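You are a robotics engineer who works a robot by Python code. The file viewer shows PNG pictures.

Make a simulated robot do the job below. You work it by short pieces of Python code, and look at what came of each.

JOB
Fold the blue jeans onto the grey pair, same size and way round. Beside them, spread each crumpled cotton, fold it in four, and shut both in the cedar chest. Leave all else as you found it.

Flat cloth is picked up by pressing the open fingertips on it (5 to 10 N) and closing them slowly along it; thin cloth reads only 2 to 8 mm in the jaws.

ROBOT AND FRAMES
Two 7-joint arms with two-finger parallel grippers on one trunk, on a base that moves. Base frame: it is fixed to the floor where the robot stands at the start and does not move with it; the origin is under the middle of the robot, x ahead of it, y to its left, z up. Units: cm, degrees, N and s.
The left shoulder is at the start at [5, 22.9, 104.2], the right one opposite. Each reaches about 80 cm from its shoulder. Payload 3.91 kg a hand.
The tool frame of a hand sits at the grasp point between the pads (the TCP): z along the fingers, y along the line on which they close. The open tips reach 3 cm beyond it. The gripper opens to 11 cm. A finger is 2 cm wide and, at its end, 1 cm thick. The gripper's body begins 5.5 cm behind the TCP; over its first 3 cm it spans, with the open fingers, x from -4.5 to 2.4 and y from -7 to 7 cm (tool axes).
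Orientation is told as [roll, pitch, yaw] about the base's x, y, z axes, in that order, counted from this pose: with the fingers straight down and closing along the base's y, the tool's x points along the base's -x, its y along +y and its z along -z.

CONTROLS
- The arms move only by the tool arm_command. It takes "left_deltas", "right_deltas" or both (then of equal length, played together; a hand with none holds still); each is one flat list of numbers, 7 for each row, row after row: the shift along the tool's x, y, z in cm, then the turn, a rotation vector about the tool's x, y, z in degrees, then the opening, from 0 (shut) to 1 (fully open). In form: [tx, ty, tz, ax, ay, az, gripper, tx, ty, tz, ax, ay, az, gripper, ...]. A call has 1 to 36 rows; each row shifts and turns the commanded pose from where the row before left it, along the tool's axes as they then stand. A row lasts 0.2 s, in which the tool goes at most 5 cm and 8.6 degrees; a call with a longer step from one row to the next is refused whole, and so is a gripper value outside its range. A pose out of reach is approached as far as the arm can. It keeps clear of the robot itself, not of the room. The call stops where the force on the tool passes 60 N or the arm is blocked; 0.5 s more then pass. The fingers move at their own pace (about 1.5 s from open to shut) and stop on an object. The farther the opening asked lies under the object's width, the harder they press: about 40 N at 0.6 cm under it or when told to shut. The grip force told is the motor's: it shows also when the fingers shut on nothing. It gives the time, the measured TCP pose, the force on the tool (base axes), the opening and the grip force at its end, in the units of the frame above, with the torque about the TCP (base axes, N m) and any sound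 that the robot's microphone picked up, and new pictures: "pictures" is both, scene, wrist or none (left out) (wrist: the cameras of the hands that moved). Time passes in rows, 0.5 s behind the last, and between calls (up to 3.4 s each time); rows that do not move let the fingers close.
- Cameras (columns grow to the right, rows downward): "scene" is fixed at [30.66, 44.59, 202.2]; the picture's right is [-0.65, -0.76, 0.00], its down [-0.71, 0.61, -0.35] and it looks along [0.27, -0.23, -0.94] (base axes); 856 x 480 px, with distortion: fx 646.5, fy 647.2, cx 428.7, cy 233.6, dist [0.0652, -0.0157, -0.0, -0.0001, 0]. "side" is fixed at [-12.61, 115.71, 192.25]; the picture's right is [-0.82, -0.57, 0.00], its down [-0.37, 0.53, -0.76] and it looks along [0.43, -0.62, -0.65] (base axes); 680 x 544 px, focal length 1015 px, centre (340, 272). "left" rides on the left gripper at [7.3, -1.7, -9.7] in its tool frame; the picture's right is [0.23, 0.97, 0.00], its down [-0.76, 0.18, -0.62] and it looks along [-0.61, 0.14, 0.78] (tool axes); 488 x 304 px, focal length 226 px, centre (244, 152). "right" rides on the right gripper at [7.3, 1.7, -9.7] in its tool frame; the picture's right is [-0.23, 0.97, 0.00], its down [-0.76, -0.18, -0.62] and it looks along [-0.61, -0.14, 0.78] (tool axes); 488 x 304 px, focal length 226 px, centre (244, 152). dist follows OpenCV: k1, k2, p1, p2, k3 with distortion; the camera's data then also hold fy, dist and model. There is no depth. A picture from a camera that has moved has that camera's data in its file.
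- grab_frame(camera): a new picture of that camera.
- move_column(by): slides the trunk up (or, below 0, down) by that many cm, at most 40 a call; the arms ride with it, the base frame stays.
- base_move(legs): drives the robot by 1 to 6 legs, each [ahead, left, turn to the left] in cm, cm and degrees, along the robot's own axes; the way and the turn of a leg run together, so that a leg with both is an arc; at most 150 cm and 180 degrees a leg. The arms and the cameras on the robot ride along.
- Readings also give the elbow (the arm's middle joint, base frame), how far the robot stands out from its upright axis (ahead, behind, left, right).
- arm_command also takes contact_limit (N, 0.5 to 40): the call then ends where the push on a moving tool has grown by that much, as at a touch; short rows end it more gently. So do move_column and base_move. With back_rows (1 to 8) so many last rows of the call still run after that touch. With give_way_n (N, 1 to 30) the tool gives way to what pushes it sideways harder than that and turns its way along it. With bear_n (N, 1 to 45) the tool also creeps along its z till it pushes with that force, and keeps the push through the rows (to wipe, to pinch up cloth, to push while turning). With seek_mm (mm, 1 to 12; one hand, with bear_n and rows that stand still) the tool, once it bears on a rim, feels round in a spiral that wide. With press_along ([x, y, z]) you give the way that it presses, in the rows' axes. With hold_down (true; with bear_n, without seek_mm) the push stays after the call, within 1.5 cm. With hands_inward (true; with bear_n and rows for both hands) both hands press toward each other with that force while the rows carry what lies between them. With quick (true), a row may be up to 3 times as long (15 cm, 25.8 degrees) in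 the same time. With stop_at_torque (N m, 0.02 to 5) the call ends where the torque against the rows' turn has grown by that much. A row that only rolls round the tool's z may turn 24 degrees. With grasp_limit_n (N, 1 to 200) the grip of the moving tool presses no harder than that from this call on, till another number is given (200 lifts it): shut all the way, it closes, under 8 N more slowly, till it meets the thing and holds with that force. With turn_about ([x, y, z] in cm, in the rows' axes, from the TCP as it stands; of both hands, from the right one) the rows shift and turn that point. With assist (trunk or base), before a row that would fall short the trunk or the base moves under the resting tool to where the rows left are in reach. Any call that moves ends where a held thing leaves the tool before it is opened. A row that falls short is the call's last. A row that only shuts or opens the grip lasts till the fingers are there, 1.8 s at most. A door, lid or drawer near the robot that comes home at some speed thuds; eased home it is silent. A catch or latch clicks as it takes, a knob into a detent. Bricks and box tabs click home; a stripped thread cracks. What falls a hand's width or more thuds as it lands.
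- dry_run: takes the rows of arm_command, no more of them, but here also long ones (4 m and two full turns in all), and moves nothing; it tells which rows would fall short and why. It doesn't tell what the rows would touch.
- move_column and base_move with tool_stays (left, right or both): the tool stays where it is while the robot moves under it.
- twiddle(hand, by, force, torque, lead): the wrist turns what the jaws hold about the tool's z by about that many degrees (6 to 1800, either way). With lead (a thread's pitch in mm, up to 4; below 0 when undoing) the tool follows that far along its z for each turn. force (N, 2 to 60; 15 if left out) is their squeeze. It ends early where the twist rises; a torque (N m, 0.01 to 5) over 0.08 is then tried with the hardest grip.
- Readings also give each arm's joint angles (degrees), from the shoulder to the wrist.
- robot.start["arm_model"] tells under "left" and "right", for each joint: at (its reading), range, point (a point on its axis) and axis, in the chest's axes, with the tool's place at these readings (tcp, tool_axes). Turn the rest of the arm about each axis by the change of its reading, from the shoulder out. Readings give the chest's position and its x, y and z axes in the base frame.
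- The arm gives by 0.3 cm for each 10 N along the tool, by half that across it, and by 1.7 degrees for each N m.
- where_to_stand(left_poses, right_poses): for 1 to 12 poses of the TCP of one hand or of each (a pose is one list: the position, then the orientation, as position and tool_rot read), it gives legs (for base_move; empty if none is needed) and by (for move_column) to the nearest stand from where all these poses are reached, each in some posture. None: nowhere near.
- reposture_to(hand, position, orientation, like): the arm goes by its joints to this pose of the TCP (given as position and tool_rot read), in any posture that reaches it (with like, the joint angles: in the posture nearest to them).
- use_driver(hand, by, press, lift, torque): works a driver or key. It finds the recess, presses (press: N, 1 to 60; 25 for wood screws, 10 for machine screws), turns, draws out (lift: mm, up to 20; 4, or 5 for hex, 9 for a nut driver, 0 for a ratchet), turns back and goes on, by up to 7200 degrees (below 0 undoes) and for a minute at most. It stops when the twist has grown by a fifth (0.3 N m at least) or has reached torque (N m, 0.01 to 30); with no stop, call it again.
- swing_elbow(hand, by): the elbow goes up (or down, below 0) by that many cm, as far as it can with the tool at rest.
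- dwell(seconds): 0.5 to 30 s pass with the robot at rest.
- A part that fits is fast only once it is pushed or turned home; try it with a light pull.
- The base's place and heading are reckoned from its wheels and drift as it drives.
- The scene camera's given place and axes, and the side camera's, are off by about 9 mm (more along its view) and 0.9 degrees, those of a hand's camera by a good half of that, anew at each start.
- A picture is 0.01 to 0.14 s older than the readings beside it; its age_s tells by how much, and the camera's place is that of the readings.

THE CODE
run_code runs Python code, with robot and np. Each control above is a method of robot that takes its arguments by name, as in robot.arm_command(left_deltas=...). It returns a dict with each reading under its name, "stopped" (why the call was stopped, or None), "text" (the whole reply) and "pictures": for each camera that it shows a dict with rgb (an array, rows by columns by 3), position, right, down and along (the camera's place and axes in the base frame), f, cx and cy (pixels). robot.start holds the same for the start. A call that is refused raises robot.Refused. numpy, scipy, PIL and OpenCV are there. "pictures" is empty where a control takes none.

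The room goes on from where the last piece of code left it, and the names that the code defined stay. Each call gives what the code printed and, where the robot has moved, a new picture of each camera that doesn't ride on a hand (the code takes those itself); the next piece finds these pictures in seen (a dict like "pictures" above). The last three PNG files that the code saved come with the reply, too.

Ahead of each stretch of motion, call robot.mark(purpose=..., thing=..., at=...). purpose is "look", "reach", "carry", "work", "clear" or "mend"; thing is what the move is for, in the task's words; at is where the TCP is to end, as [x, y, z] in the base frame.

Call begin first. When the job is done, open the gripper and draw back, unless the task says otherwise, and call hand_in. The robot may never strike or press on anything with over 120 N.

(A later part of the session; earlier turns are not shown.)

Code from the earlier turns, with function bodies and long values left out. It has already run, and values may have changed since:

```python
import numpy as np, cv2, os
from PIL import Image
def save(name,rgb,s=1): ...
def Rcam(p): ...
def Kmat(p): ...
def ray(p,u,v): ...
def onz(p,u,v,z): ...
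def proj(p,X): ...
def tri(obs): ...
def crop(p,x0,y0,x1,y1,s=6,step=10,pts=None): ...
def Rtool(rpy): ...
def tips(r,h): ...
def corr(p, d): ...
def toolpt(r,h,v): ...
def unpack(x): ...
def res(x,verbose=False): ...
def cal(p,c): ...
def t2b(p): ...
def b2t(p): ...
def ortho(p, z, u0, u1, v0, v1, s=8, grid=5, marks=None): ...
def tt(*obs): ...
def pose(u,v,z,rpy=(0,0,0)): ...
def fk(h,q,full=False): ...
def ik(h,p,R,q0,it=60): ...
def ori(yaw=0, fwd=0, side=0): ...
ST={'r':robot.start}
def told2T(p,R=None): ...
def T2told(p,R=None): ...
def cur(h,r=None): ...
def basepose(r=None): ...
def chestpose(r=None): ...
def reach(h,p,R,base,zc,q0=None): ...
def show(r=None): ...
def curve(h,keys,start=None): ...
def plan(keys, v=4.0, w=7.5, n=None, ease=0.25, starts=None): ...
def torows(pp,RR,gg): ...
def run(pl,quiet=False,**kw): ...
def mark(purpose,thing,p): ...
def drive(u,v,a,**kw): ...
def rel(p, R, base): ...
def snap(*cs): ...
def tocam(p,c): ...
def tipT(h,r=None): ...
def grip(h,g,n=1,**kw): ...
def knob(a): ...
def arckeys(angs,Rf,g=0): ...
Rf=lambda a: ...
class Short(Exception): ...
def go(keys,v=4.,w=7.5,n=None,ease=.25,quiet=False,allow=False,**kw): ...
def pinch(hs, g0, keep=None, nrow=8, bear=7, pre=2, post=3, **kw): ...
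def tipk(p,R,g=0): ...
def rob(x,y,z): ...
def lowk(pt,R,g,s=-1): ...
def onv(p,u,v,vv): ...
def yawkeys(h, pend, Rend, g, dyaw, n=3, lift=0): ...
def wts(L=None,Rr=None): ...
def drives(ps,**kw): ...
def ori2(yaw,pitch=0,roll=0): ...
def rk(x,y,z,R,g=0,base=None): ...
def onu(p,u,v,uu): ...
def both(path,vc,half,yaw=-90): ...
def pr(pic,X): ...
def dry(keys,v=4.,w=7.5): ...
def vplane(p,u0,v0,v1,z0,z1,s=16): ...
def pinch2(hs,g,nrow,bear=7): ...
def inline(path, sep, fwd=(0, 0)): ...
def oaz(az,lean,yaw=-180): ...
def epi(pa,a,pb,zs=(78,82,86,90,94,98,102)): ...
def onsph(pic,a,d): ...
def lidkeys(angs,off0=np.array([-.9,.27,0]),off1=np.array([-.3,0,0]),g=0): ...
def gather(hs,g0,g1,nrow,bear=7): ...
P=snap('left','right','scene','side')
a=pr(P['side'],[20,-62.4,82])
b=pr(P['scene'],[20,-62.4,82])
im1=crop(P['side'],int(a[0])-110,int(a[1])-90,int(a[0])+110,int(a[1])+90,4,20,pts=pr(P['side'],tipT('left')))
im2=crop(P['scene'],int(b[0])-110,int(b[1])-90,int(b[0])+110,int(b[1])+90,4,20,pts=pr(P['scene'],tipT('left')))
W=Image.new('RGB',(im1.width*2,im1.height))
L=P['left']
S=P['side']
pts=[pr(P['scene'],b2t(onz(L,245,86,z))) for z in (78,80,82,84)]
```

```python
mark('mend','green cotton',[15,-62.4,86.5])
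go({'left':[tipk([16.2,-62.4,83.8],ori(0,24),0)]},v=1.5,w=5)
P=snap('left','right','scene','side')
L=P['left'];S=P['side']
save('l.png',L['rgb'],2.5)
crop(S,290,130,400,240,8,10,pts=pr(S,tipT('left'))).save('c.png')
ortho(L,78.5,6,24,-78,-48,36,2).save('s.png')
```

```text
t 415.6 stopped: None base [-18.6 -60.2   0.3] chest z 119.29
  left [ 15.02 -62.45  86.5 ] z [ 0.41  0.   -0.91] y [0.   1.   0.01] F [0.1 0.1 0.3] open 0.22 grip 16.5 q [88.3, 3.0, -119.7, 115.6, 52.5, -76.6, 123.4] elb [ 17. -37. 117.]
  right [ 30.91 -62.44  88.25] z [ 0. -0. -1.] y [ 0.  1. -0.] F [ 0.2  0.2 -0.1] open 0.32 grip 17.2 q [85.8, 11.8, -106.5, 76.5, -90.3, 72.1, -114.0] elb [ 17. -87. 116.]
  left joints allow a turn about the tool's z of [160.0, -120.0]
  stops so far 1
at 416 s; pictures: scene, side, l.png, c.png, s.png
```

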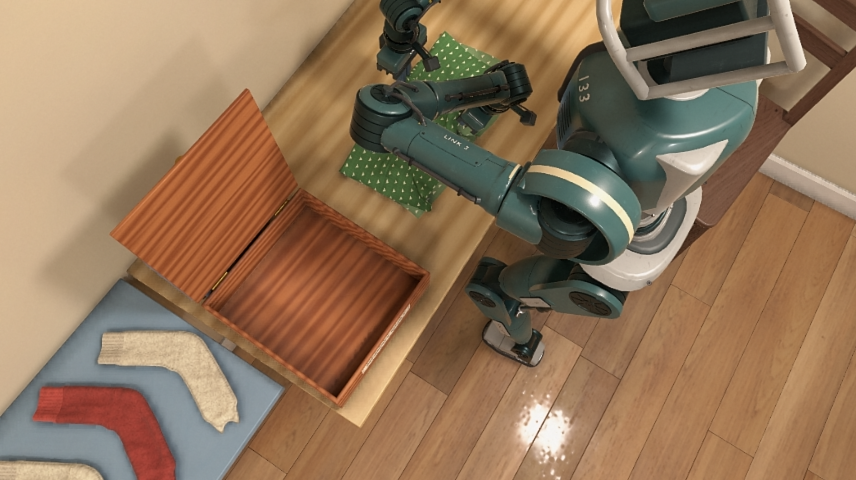

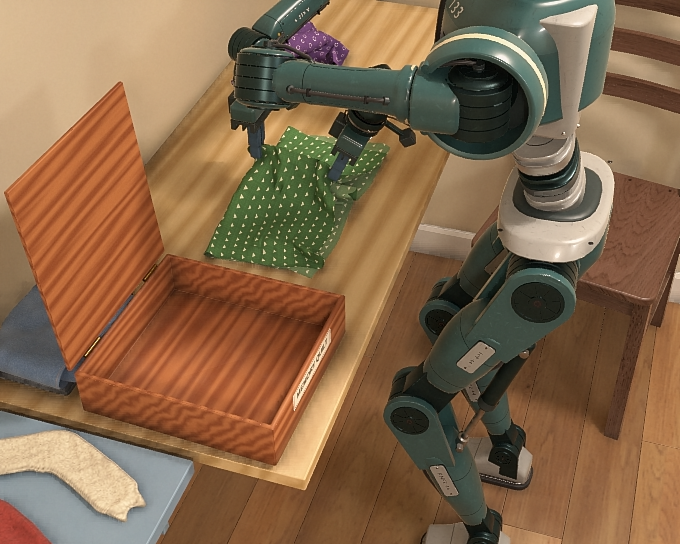

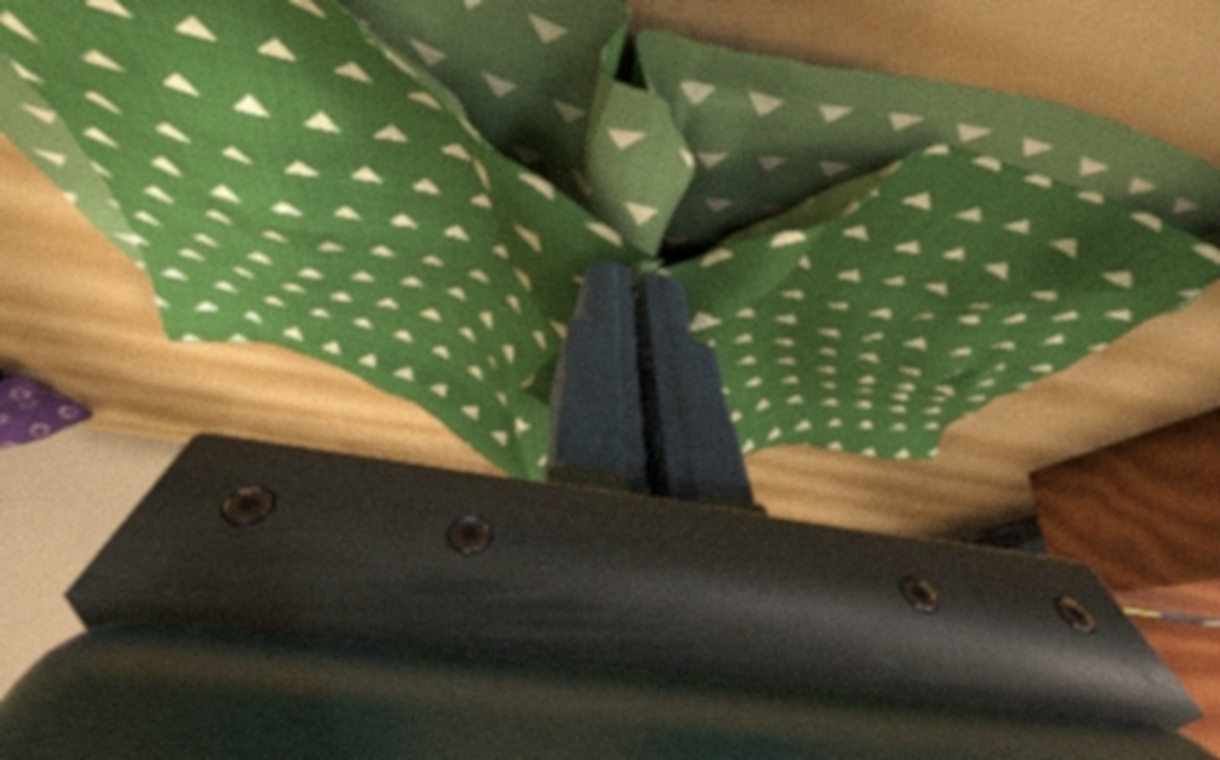

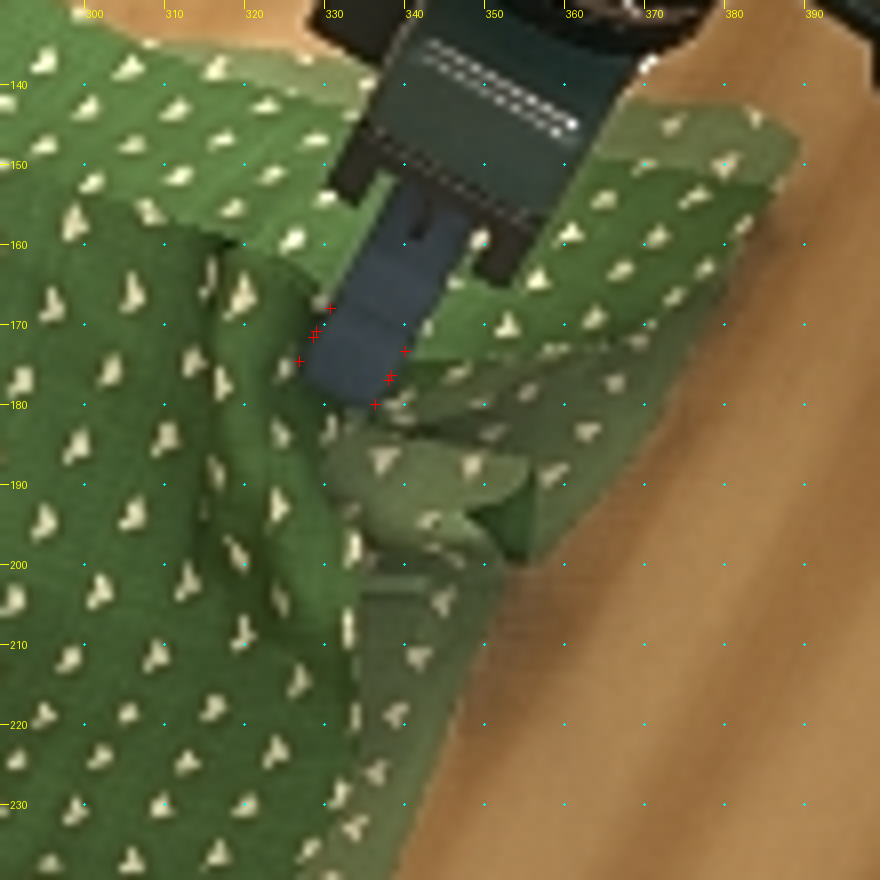

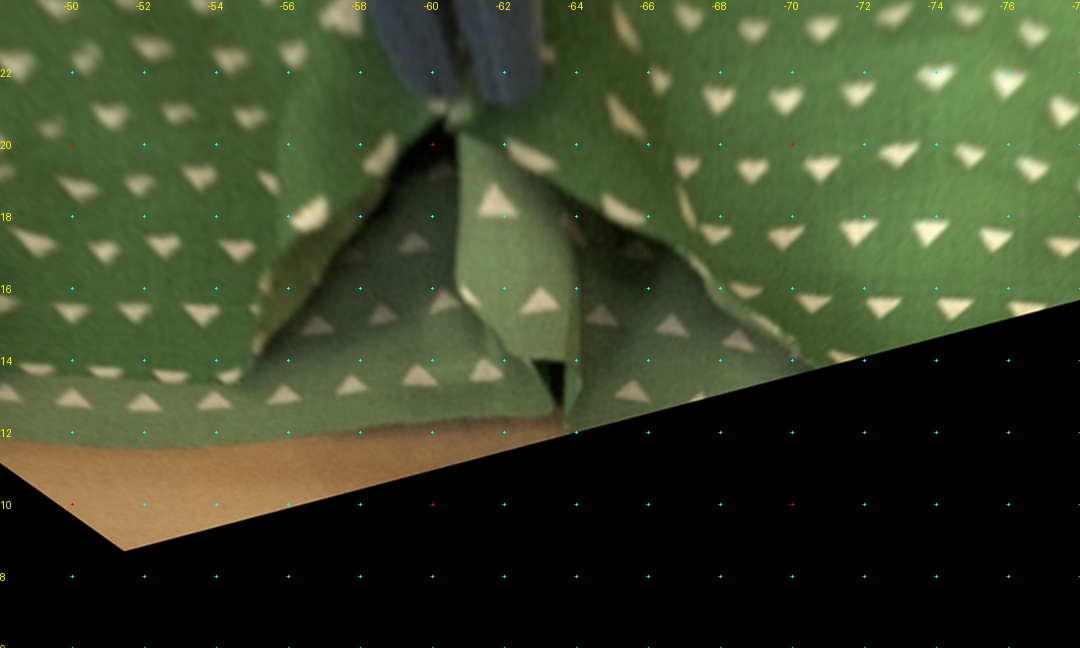

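```python
for a,b in (((250,55),(348.5,187.5)),((256,85),(337.5,186.5)),((275,63),(343,194.5)),((250.5,10),(355.5,200)),((245,32),(355.5,188)),((259,36),(348,194))):
    print(a,tt((L,*a),(S,*b)))
ortho(S,78,4,38,-90,-34,20,2).save('c.png')
crop(L,215,0,315,120,9,10,pts=pr(L,tipT('left'))).save('l.png')
crop(P['scene'],430,90,530,180,10,10,pts=pr(P['scene'],tipT('left'))).save('s.png')
```

```text
(250, 55) (array([ 13.7, -63.2,  80.8]), [0.09, 0.09])
(256, 85) (array([ 15.5, -62.3,  81.3]), [0.09, 0.09])
(275, 63) (array([ 14.2, -61.5,  80.3]), [0.1, 0.1])
(250.5, 10) (array([ 12.6, -63.6,  78. ]), [0.22, 0.22])
(245, 32) (array([ 12.5, -63.8,  80.5]), [0.09, 0.09])
(259, 36) (array([ 13.5, -62.9,  79.4]), [0.11, 0.11])
at 416 s; pictures: c.png, l.png, s.png
```

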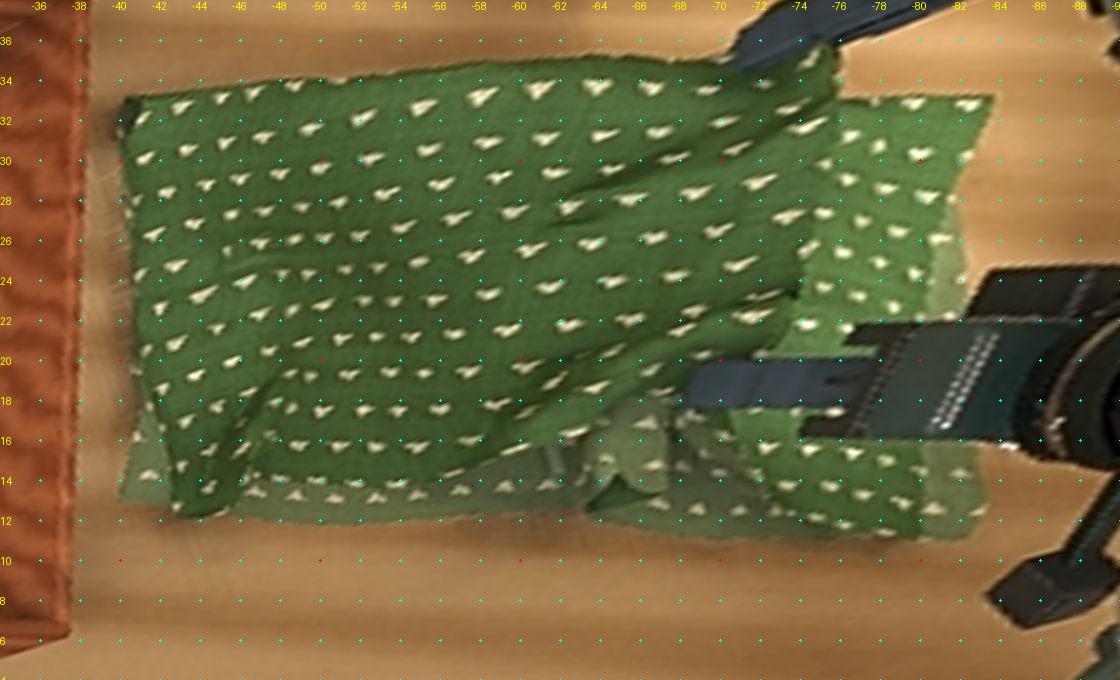

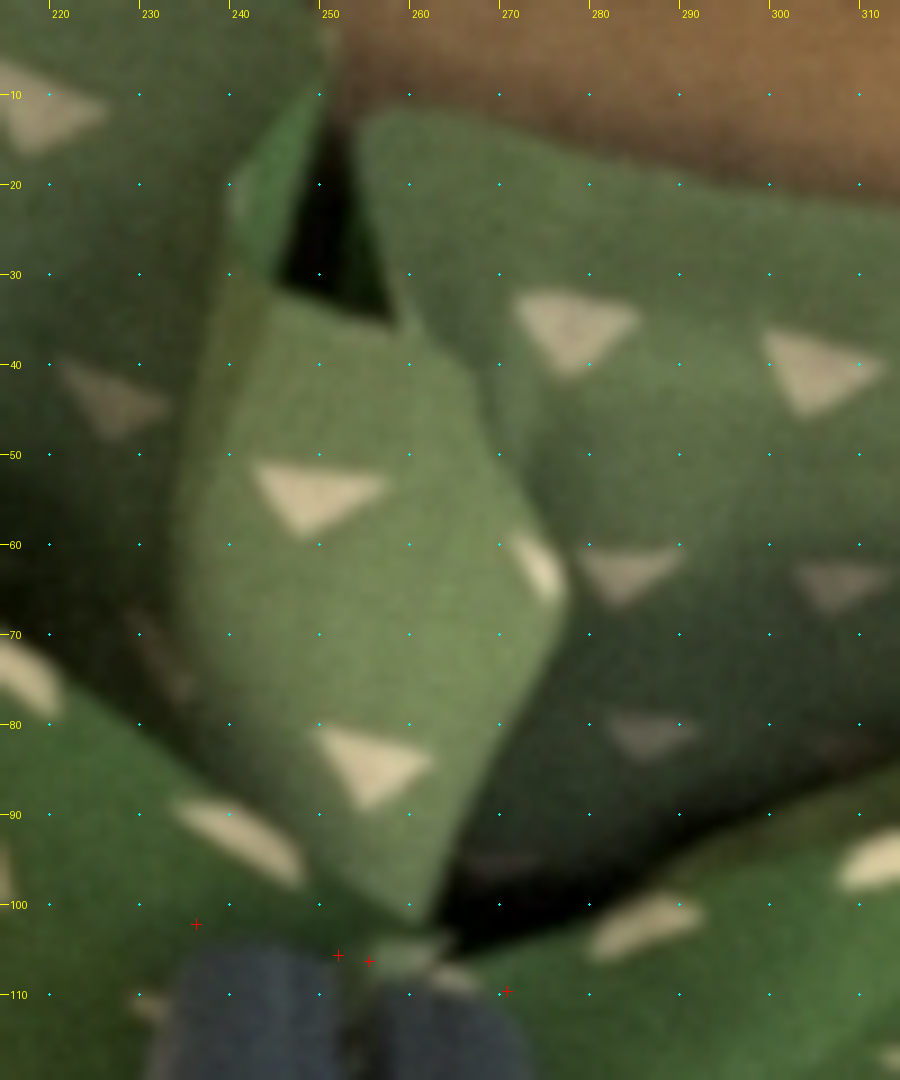

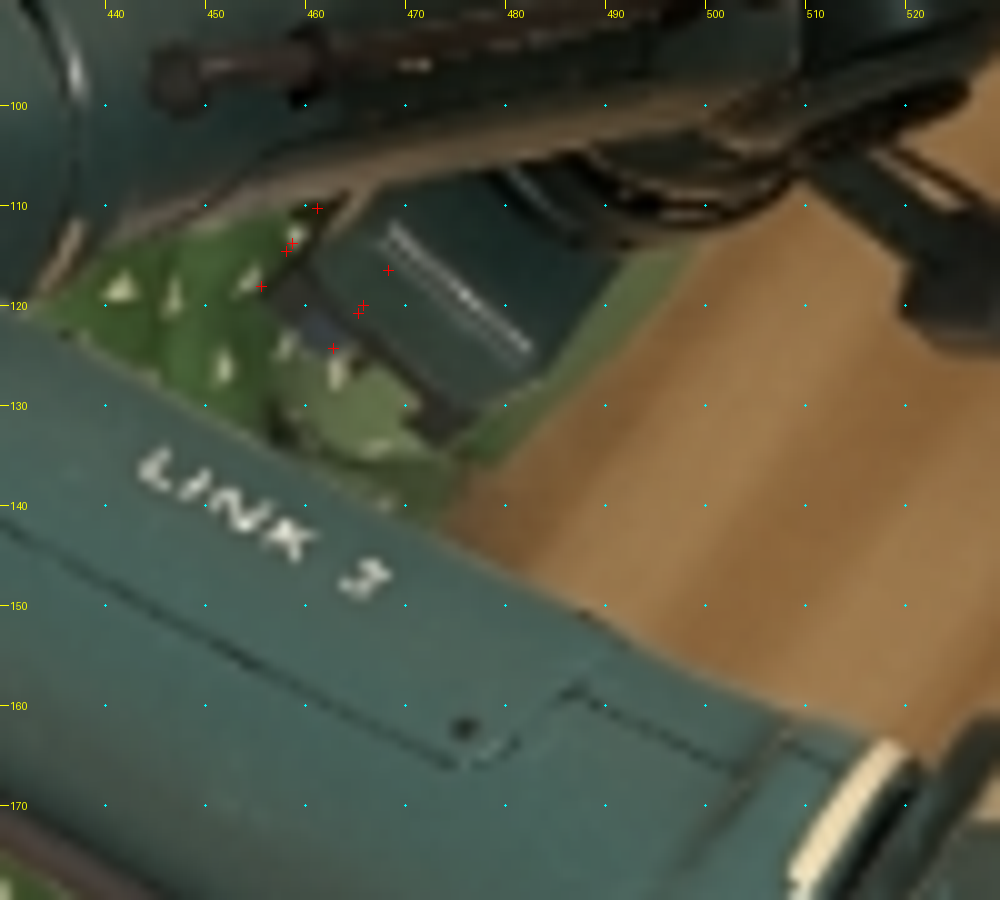

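```python
mark('mend','green cotton',[13,-62.6,85.5])
go({'left':[tipk([17.0,-62.3,82.9],ori(0,25),0),tipk([17.2,-62.3,82.8],ori(0,25),.06),tipk([17.2,-62.3,83.0],ori(0,25),.2)]},v=1,w=4,n=5,quiet=True)
go({'left':[tipk([16.0,-62.4,84.6],ori(0,21),.3),tipk([13.9,-62.6,84.0],ori(0,14),.44),tipk([13.3,-62.6,82.2],ori(0,10),.44)]},v=1.5,w=4)
P=snap('left','right','scene','side')
L=P['left'];S=P['side']
save('l.png',L['rgb'],2.5)
crop(S,290,130,400,240,8,10,pts=pr(S,tipT('left'))).save('c.png')
save('r.png',P['right']['rgb'],2)
```

```text
t 418.6 stopped: None base [-18.6 -60.2   0.3] chest z 119.39
  left [ 12.76 -62.64  85.14] z [ 0.18  0.   -0.98] y [-0.  1.  0.] F [0.1 0.1 0.4] open 4.8 grip 0.1 q [86.2, 5.1, -117.2, 112.2, 65.1, -70.3, 114.5] elb [ 17. -36. 116.]
  right [ 30.92 -62.44  88.24] z [ 0. -0. -1.] y [ 0.  1. -0.] F [0.2 0.  0.2] open 0.32 grip 17.1 q [85.7, 11.8, -106.6, 76.4, -90.4, 72.0, -114.1] elb [ 17. -87. 116.]
  left joints allow a turn about the tool's z of [300.0, -110.0]
  stops so far 1
at 419 s; pictures: scene, side, l.png, c.png, r.png
```

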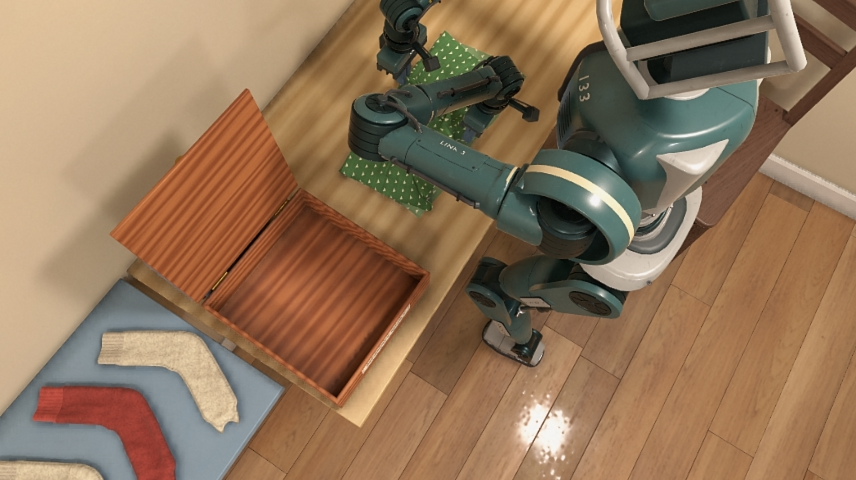

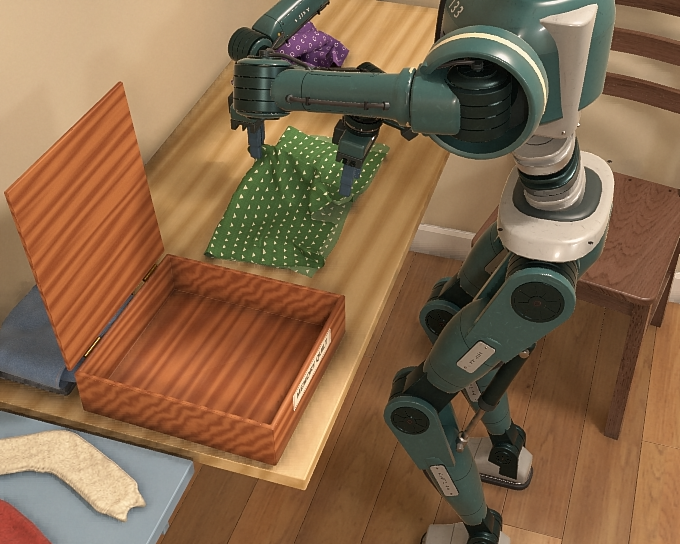

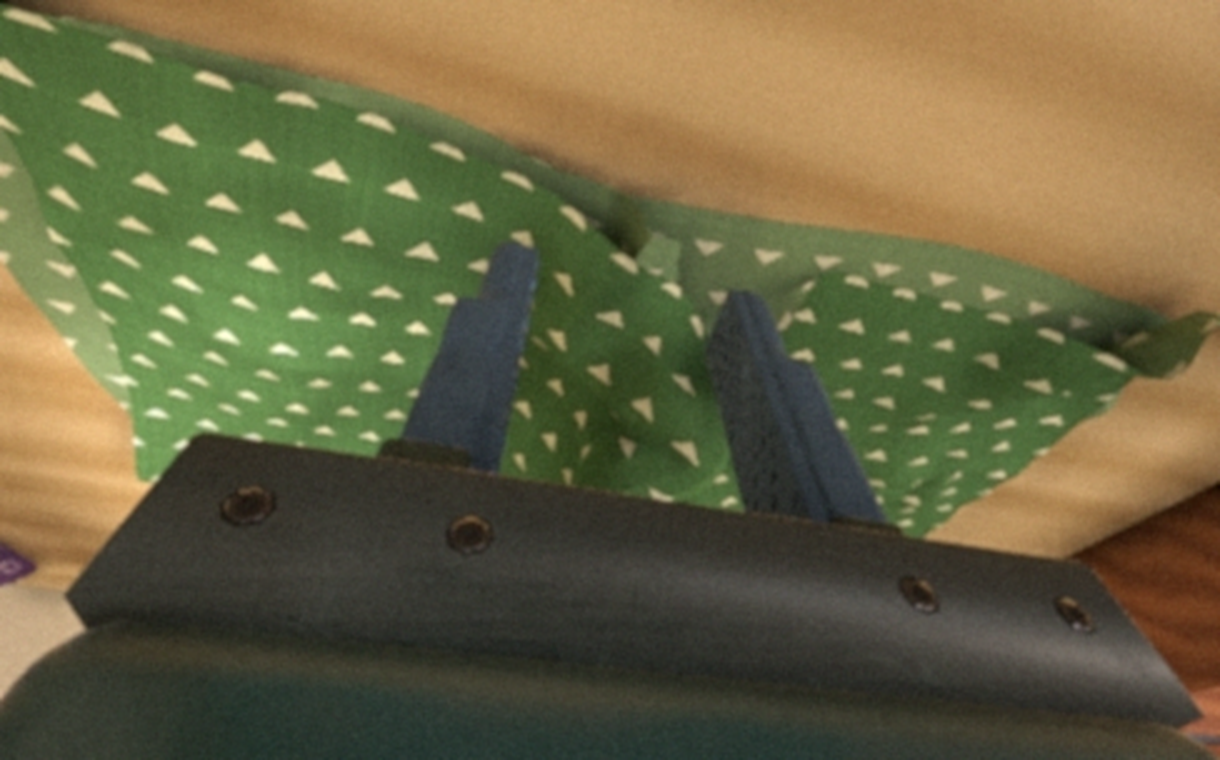

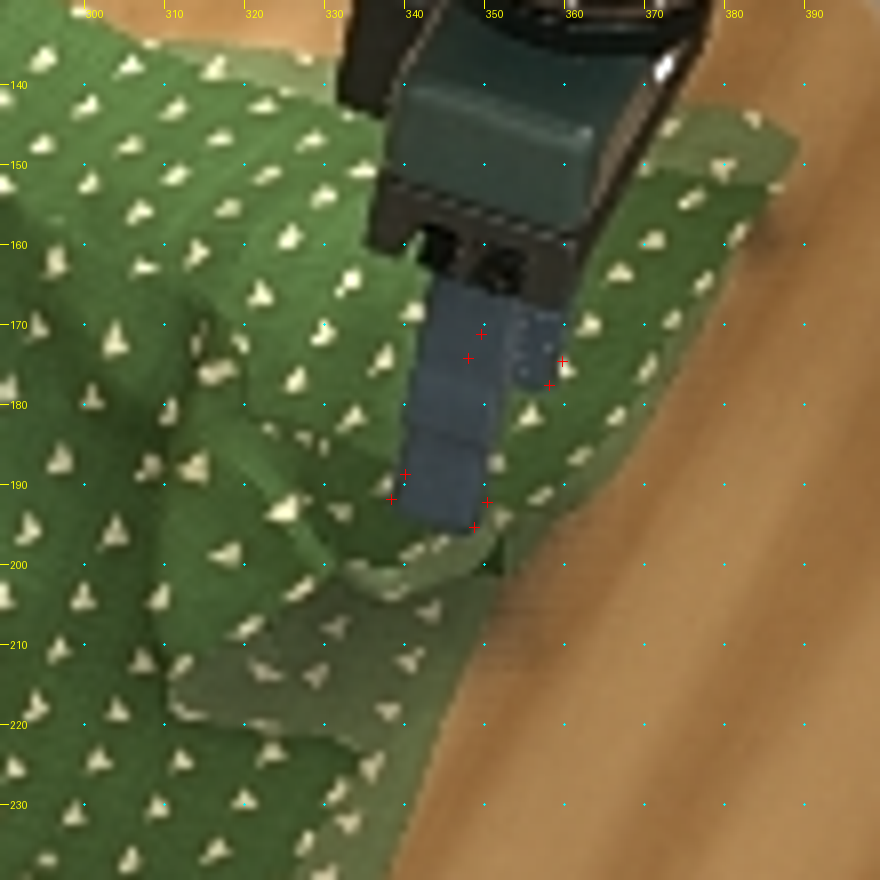

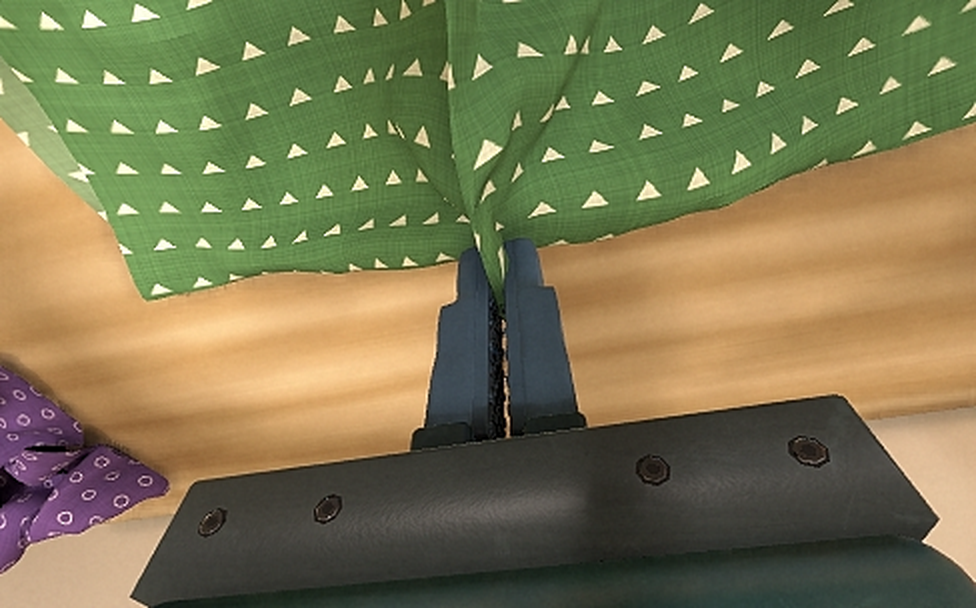

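```python
Lp=[(28,18),(128,50),(213,80),(297,98),(375,122),(447,150),(517,178),(572,215),(625,262),(673,290),(698,325)]
Sp=[(386,153),(382,159),(377,165),(373,169),(370,175),(366,181),(362,186),(357,191),(352,194),(345,197),(341,199),(334,200),(327,203)]
for off in (0,1,2):
    print('off',off)
    for i,a in enumerate(Lp):
        if i+off<len(Sp): print(i+off,tt((L,a[0]/2.5-.3,a[1]/2.5-.3),(S,*Sp[i+off])))
ortho(S,79,6,30,-88,-38,22,2).save('c.png')
ortho(L,79,6,30,-88,-38,22,2).save('l.png')
```

```text
off 0
0 (array([  9.9, -75.1,  81.6]), [0.13, 0.13])
1 (array([ 10.4, -74. ,  80.9]), [0.16, 0.16])
2 (array([ 11.1, -72.9,  80. ]), [0.15, 0.15])
3 (array([ 11.2, -71.1,  80.1]), [0.05, 0.05])
4 (array([ 11.3, -69.4,  79.9]), [0.03, 0.03])
5 (array([ 11.7, -67.7,  79.6]), [0.11, 0.11])
6 (array([ 11.9, -65.9,  79.7]), [0.13, 0.13])
7 (array([ 12.5, -64.3,  79.6]), [0.26, 0.26])
8 (array([ 13.1, -62.6,  80.2]), [0.43, 0.43])
9 (array([ 13.8, -61. ,  80.3]), [0.26, 0.26])
10 (array([ 14.4, -59.9,  80.6]), [0.45, 0.45])
off 1
1 (array([ 11.6, -78.3,  77.9]), [0.25, 0.25])
2 (array([ 12.1, -76.4,  77.5]), [0.19, 0.19])
3 (array([ 12.2, -74.1,  78. ]), [0.11, 0.11])
4 (array([ 12.2, -72.1,  77.9]), [0.09, 0.09])
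5 (array([ 12.4, -70.1,  77.8]), [0.09, 0.09])
6 (array([ 12.6, -68.1,  78. ]), [0.1, 0.1])
7 (array([ 12.9, -66. ,  78.2]), [0.06, 0.06])
8 (array([ 13.3, -64.3,  78.6]), [0.09, 0.09])
9 (array([ 14.2, -62.4,  79.1]), [0.14, 0.14])
10 (array([ 14.4, -60.8,  79.7]), [0.12, 0.12])
11 (array([ 15.4, -59.7,  80. ]), [0.07, 0.07])
off 2
2 (array([ 13.7, -81.9,  73.6]), [0.29, 0.29])
3 (array([ 13.4, -78.2,  75.1]), [0.15, 0.15])
4 (array([ 13.3, -75.6,  75.5]), [0.27, 0.27])
5 (array([ 13.3, -73.1,  75.6]), [0.15, 0.15])
6 (array([ 13.3, -70.7,  76. ]), [0.09, 0.09])
7 (array([ 13.6, -68.5,  76.3]), [0.03, 0.03])
8 (array([ 13.8, -66.2,  77. ]), [0.14, 0.14])
9 (array([ 14.5, -64.3,  77.4]), [0.23, 0.23])
10 (array([ 14.8, -62.3,  78.5]), [0.0, 0.0])
11 (array([ 15.4, -60.6,  79. ]), [0.29, 0.29])
12 (array([ 16.4, -59.4,  79.1]), [0.17, 0.17])
at 419 s; pictures: c.png, l.png
```

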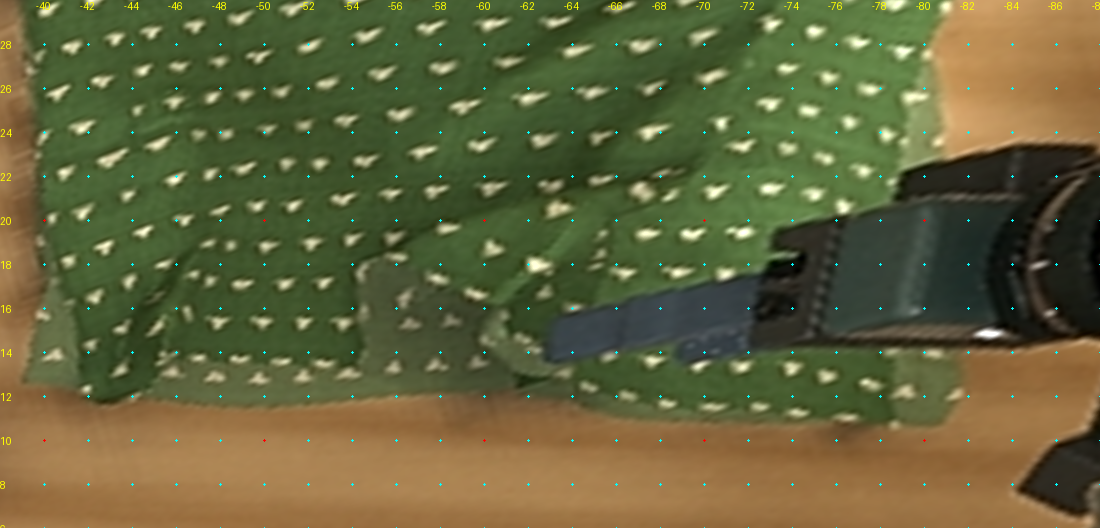

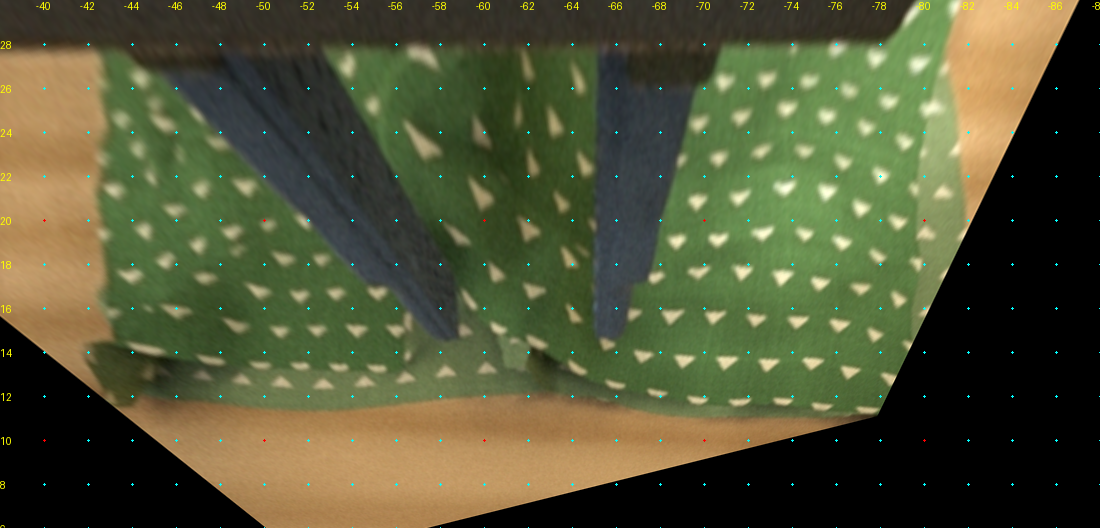

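```python
mark('mend','green cotton',[13.2,-68.8,81])
R8=ori(0,7)
print(dry({'left':[tipk([13.6,-68.8,78.3],R8,.29),tipk([16.5,-74.8,79],ori(0,14),.29)]}))
go({'left':[tipk([13.4,-66.5,82.2],ori(0,8),.33),tipk([13.6,-68.8,80.5],R8,.29),tipk([13.6,-68.8,78.35],R8,.29)]},v=1.5,w=4,quiet=True)
pinch(['left'],.29,nrow=7,bear=6)
```

```text
5 every row is in reach
{'stopped': None, 'text': 'every row is in reach', 'every row is in reach': '', 'pictures': {}}
t 424.9 stopped: None base [-18.6 -60.2   0.3] chest z 119.28
  left [ 13.32 -68.84  81.07] z [ 0.12 -0.01 -0.99] y [ 0.    1.   -0.01] F [ 0.1 -0.7  5.5] open 0.0 grip 31.0 q [79.1, -4.9, -116.6, 95.3, 68.4, -67.6, 108.2] elb [ 16. -41. 113.]
  right [ 30.9  -62.44  88.24] z [ 0. -0. -1.] y [ 0.  1. -0.] F [0.2 0.3 0.2] open 0.32 grip 17.0 q [85.8, 11.8, -106.5, 76.5, -90.3, 72.1, -114.0] elb [ 17. -87. 116.]
  left_mean force [0.09, 0.39, 5.46]
  right_mean force [0.11, 0.28, 0.25]
  left joints allow a turn about the tool's z of [280.0, -100.0]
  stops so far 1
at 425 s; pictures: scene, side
```

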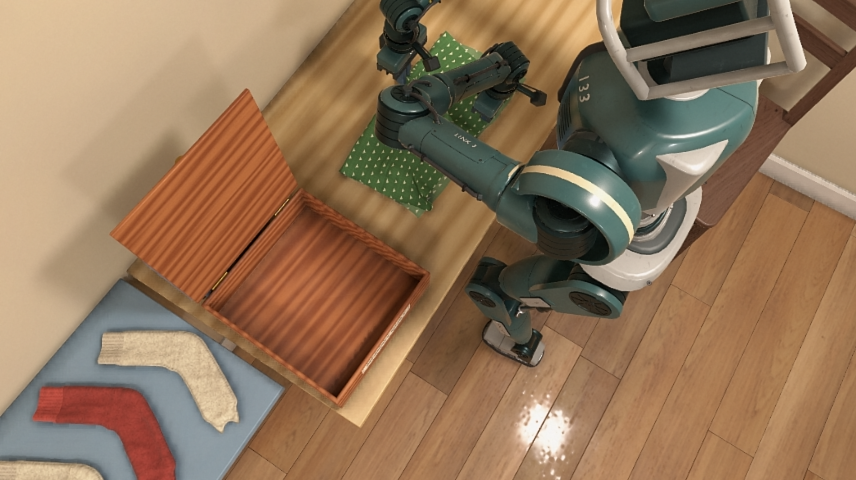

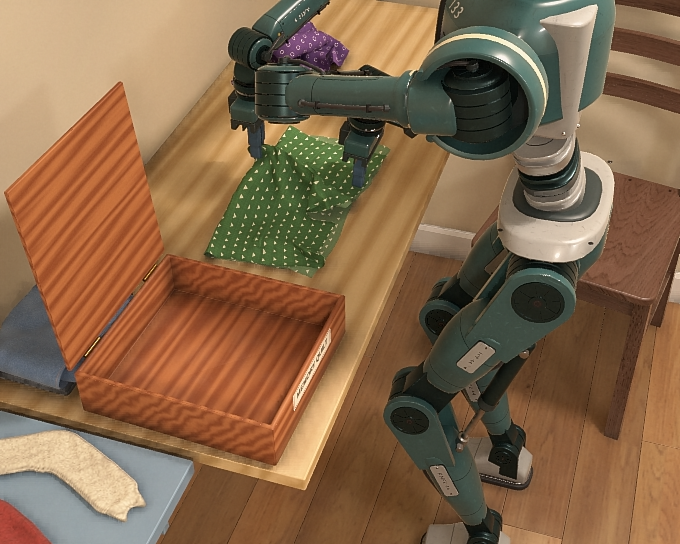

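```python
P=snap('left','right','scene','side')
L=P['left'];S=P['side']
save('l.png',L['rgb'],2.5)
crop(S,290,130,400,240,8,10,pts=pr(S,tipT('left'))).save('c.png')
ortho(L,78.2,6,30,-88,-44,24,2).save('s.png')
```

```text
at 425 s; pictures: l.png, c.png, s.png
```

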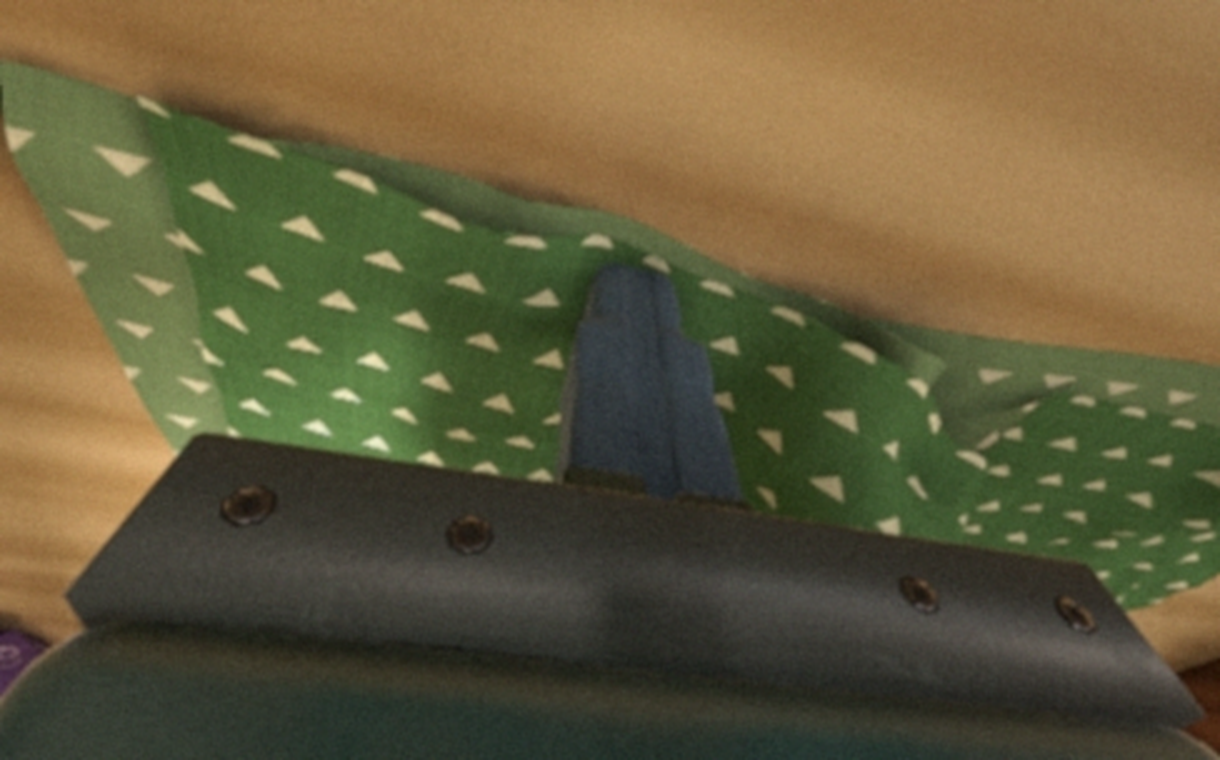

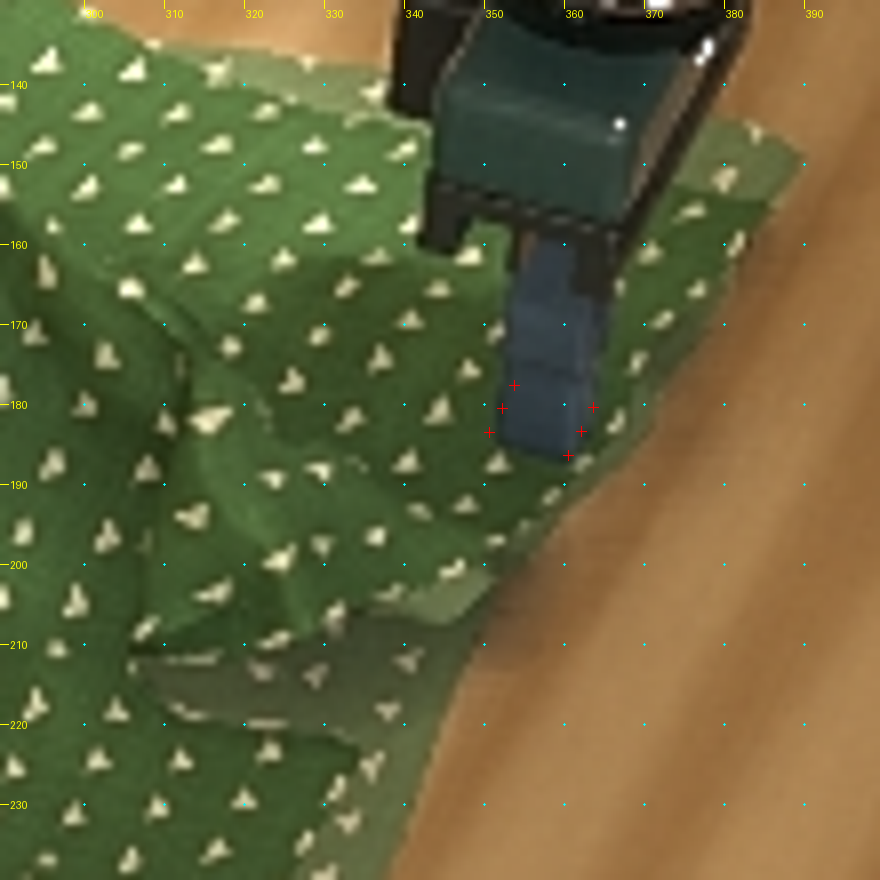

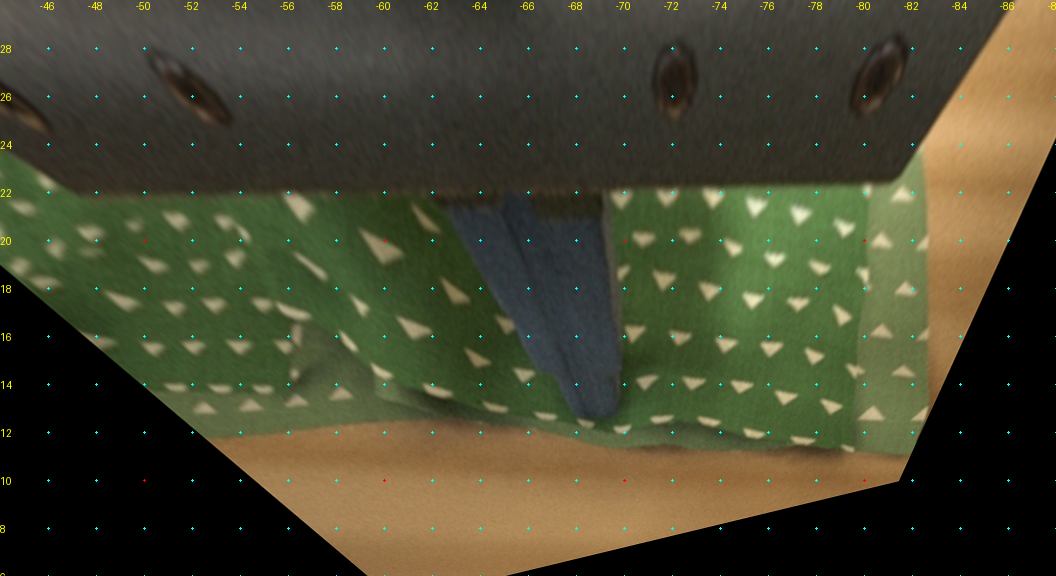

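```python
mark('mend','green cotton',[13.3,-77,81])
rows=[[0,-d,0,0,0,0,0] for d in (.3,.6,.9,1,1,1,1,1,.8,.5,.2)]
D=[float(x) for x in np.ravel(rows)]
print(robot.dry_run(left_deltas=D)['text'])
r=robot.arm_command(left_deltas=D,bear_n=3.5);ST['r']=r;show()
P=snap('left','right','scene','side')
L=P['left'];S=P['side']
save('l.png',L['rgb'],2.5)
crop(S,290,130,400,260,7,10,pts=pr(S,tipT('left'))).save('c.png')
ortho(S,78.2,6,36,-94,-36,20,2).save('s.png')
```

```text
every row is in reach
t 427.5 stopped: None base [-18.6 -60.2   0.3] chest z 119.28
  left [ 13.36 -77.03  81.13] z [ 0.12 -0.   -0.99] y [ 0.  1. -0.] F [0.8 1.7 3.2] open 0.0 grip 31.4 q [74.5, -18.4, -113.1, 77.0, 71.7, -70.7, 102.5] elb [ 14. -48. 111.]
  right [ 30.88 -62.45  88.23] z [ 0. -0. -1.] y [ 0.  1. -0.] F [-1.1 -1.  -0.4] open 0.32 grip 17.5 q [85.7, 11.8, -106.6, 76.5, -90.3, 72.1, -114.1] elb [ 17. -87. 116.]
  left joints allow a turn about the tool's z of [270.0, -100.0]
  stops so far 1
at 428 s; pictures: scene, side, l.png, c.png, s.png
```

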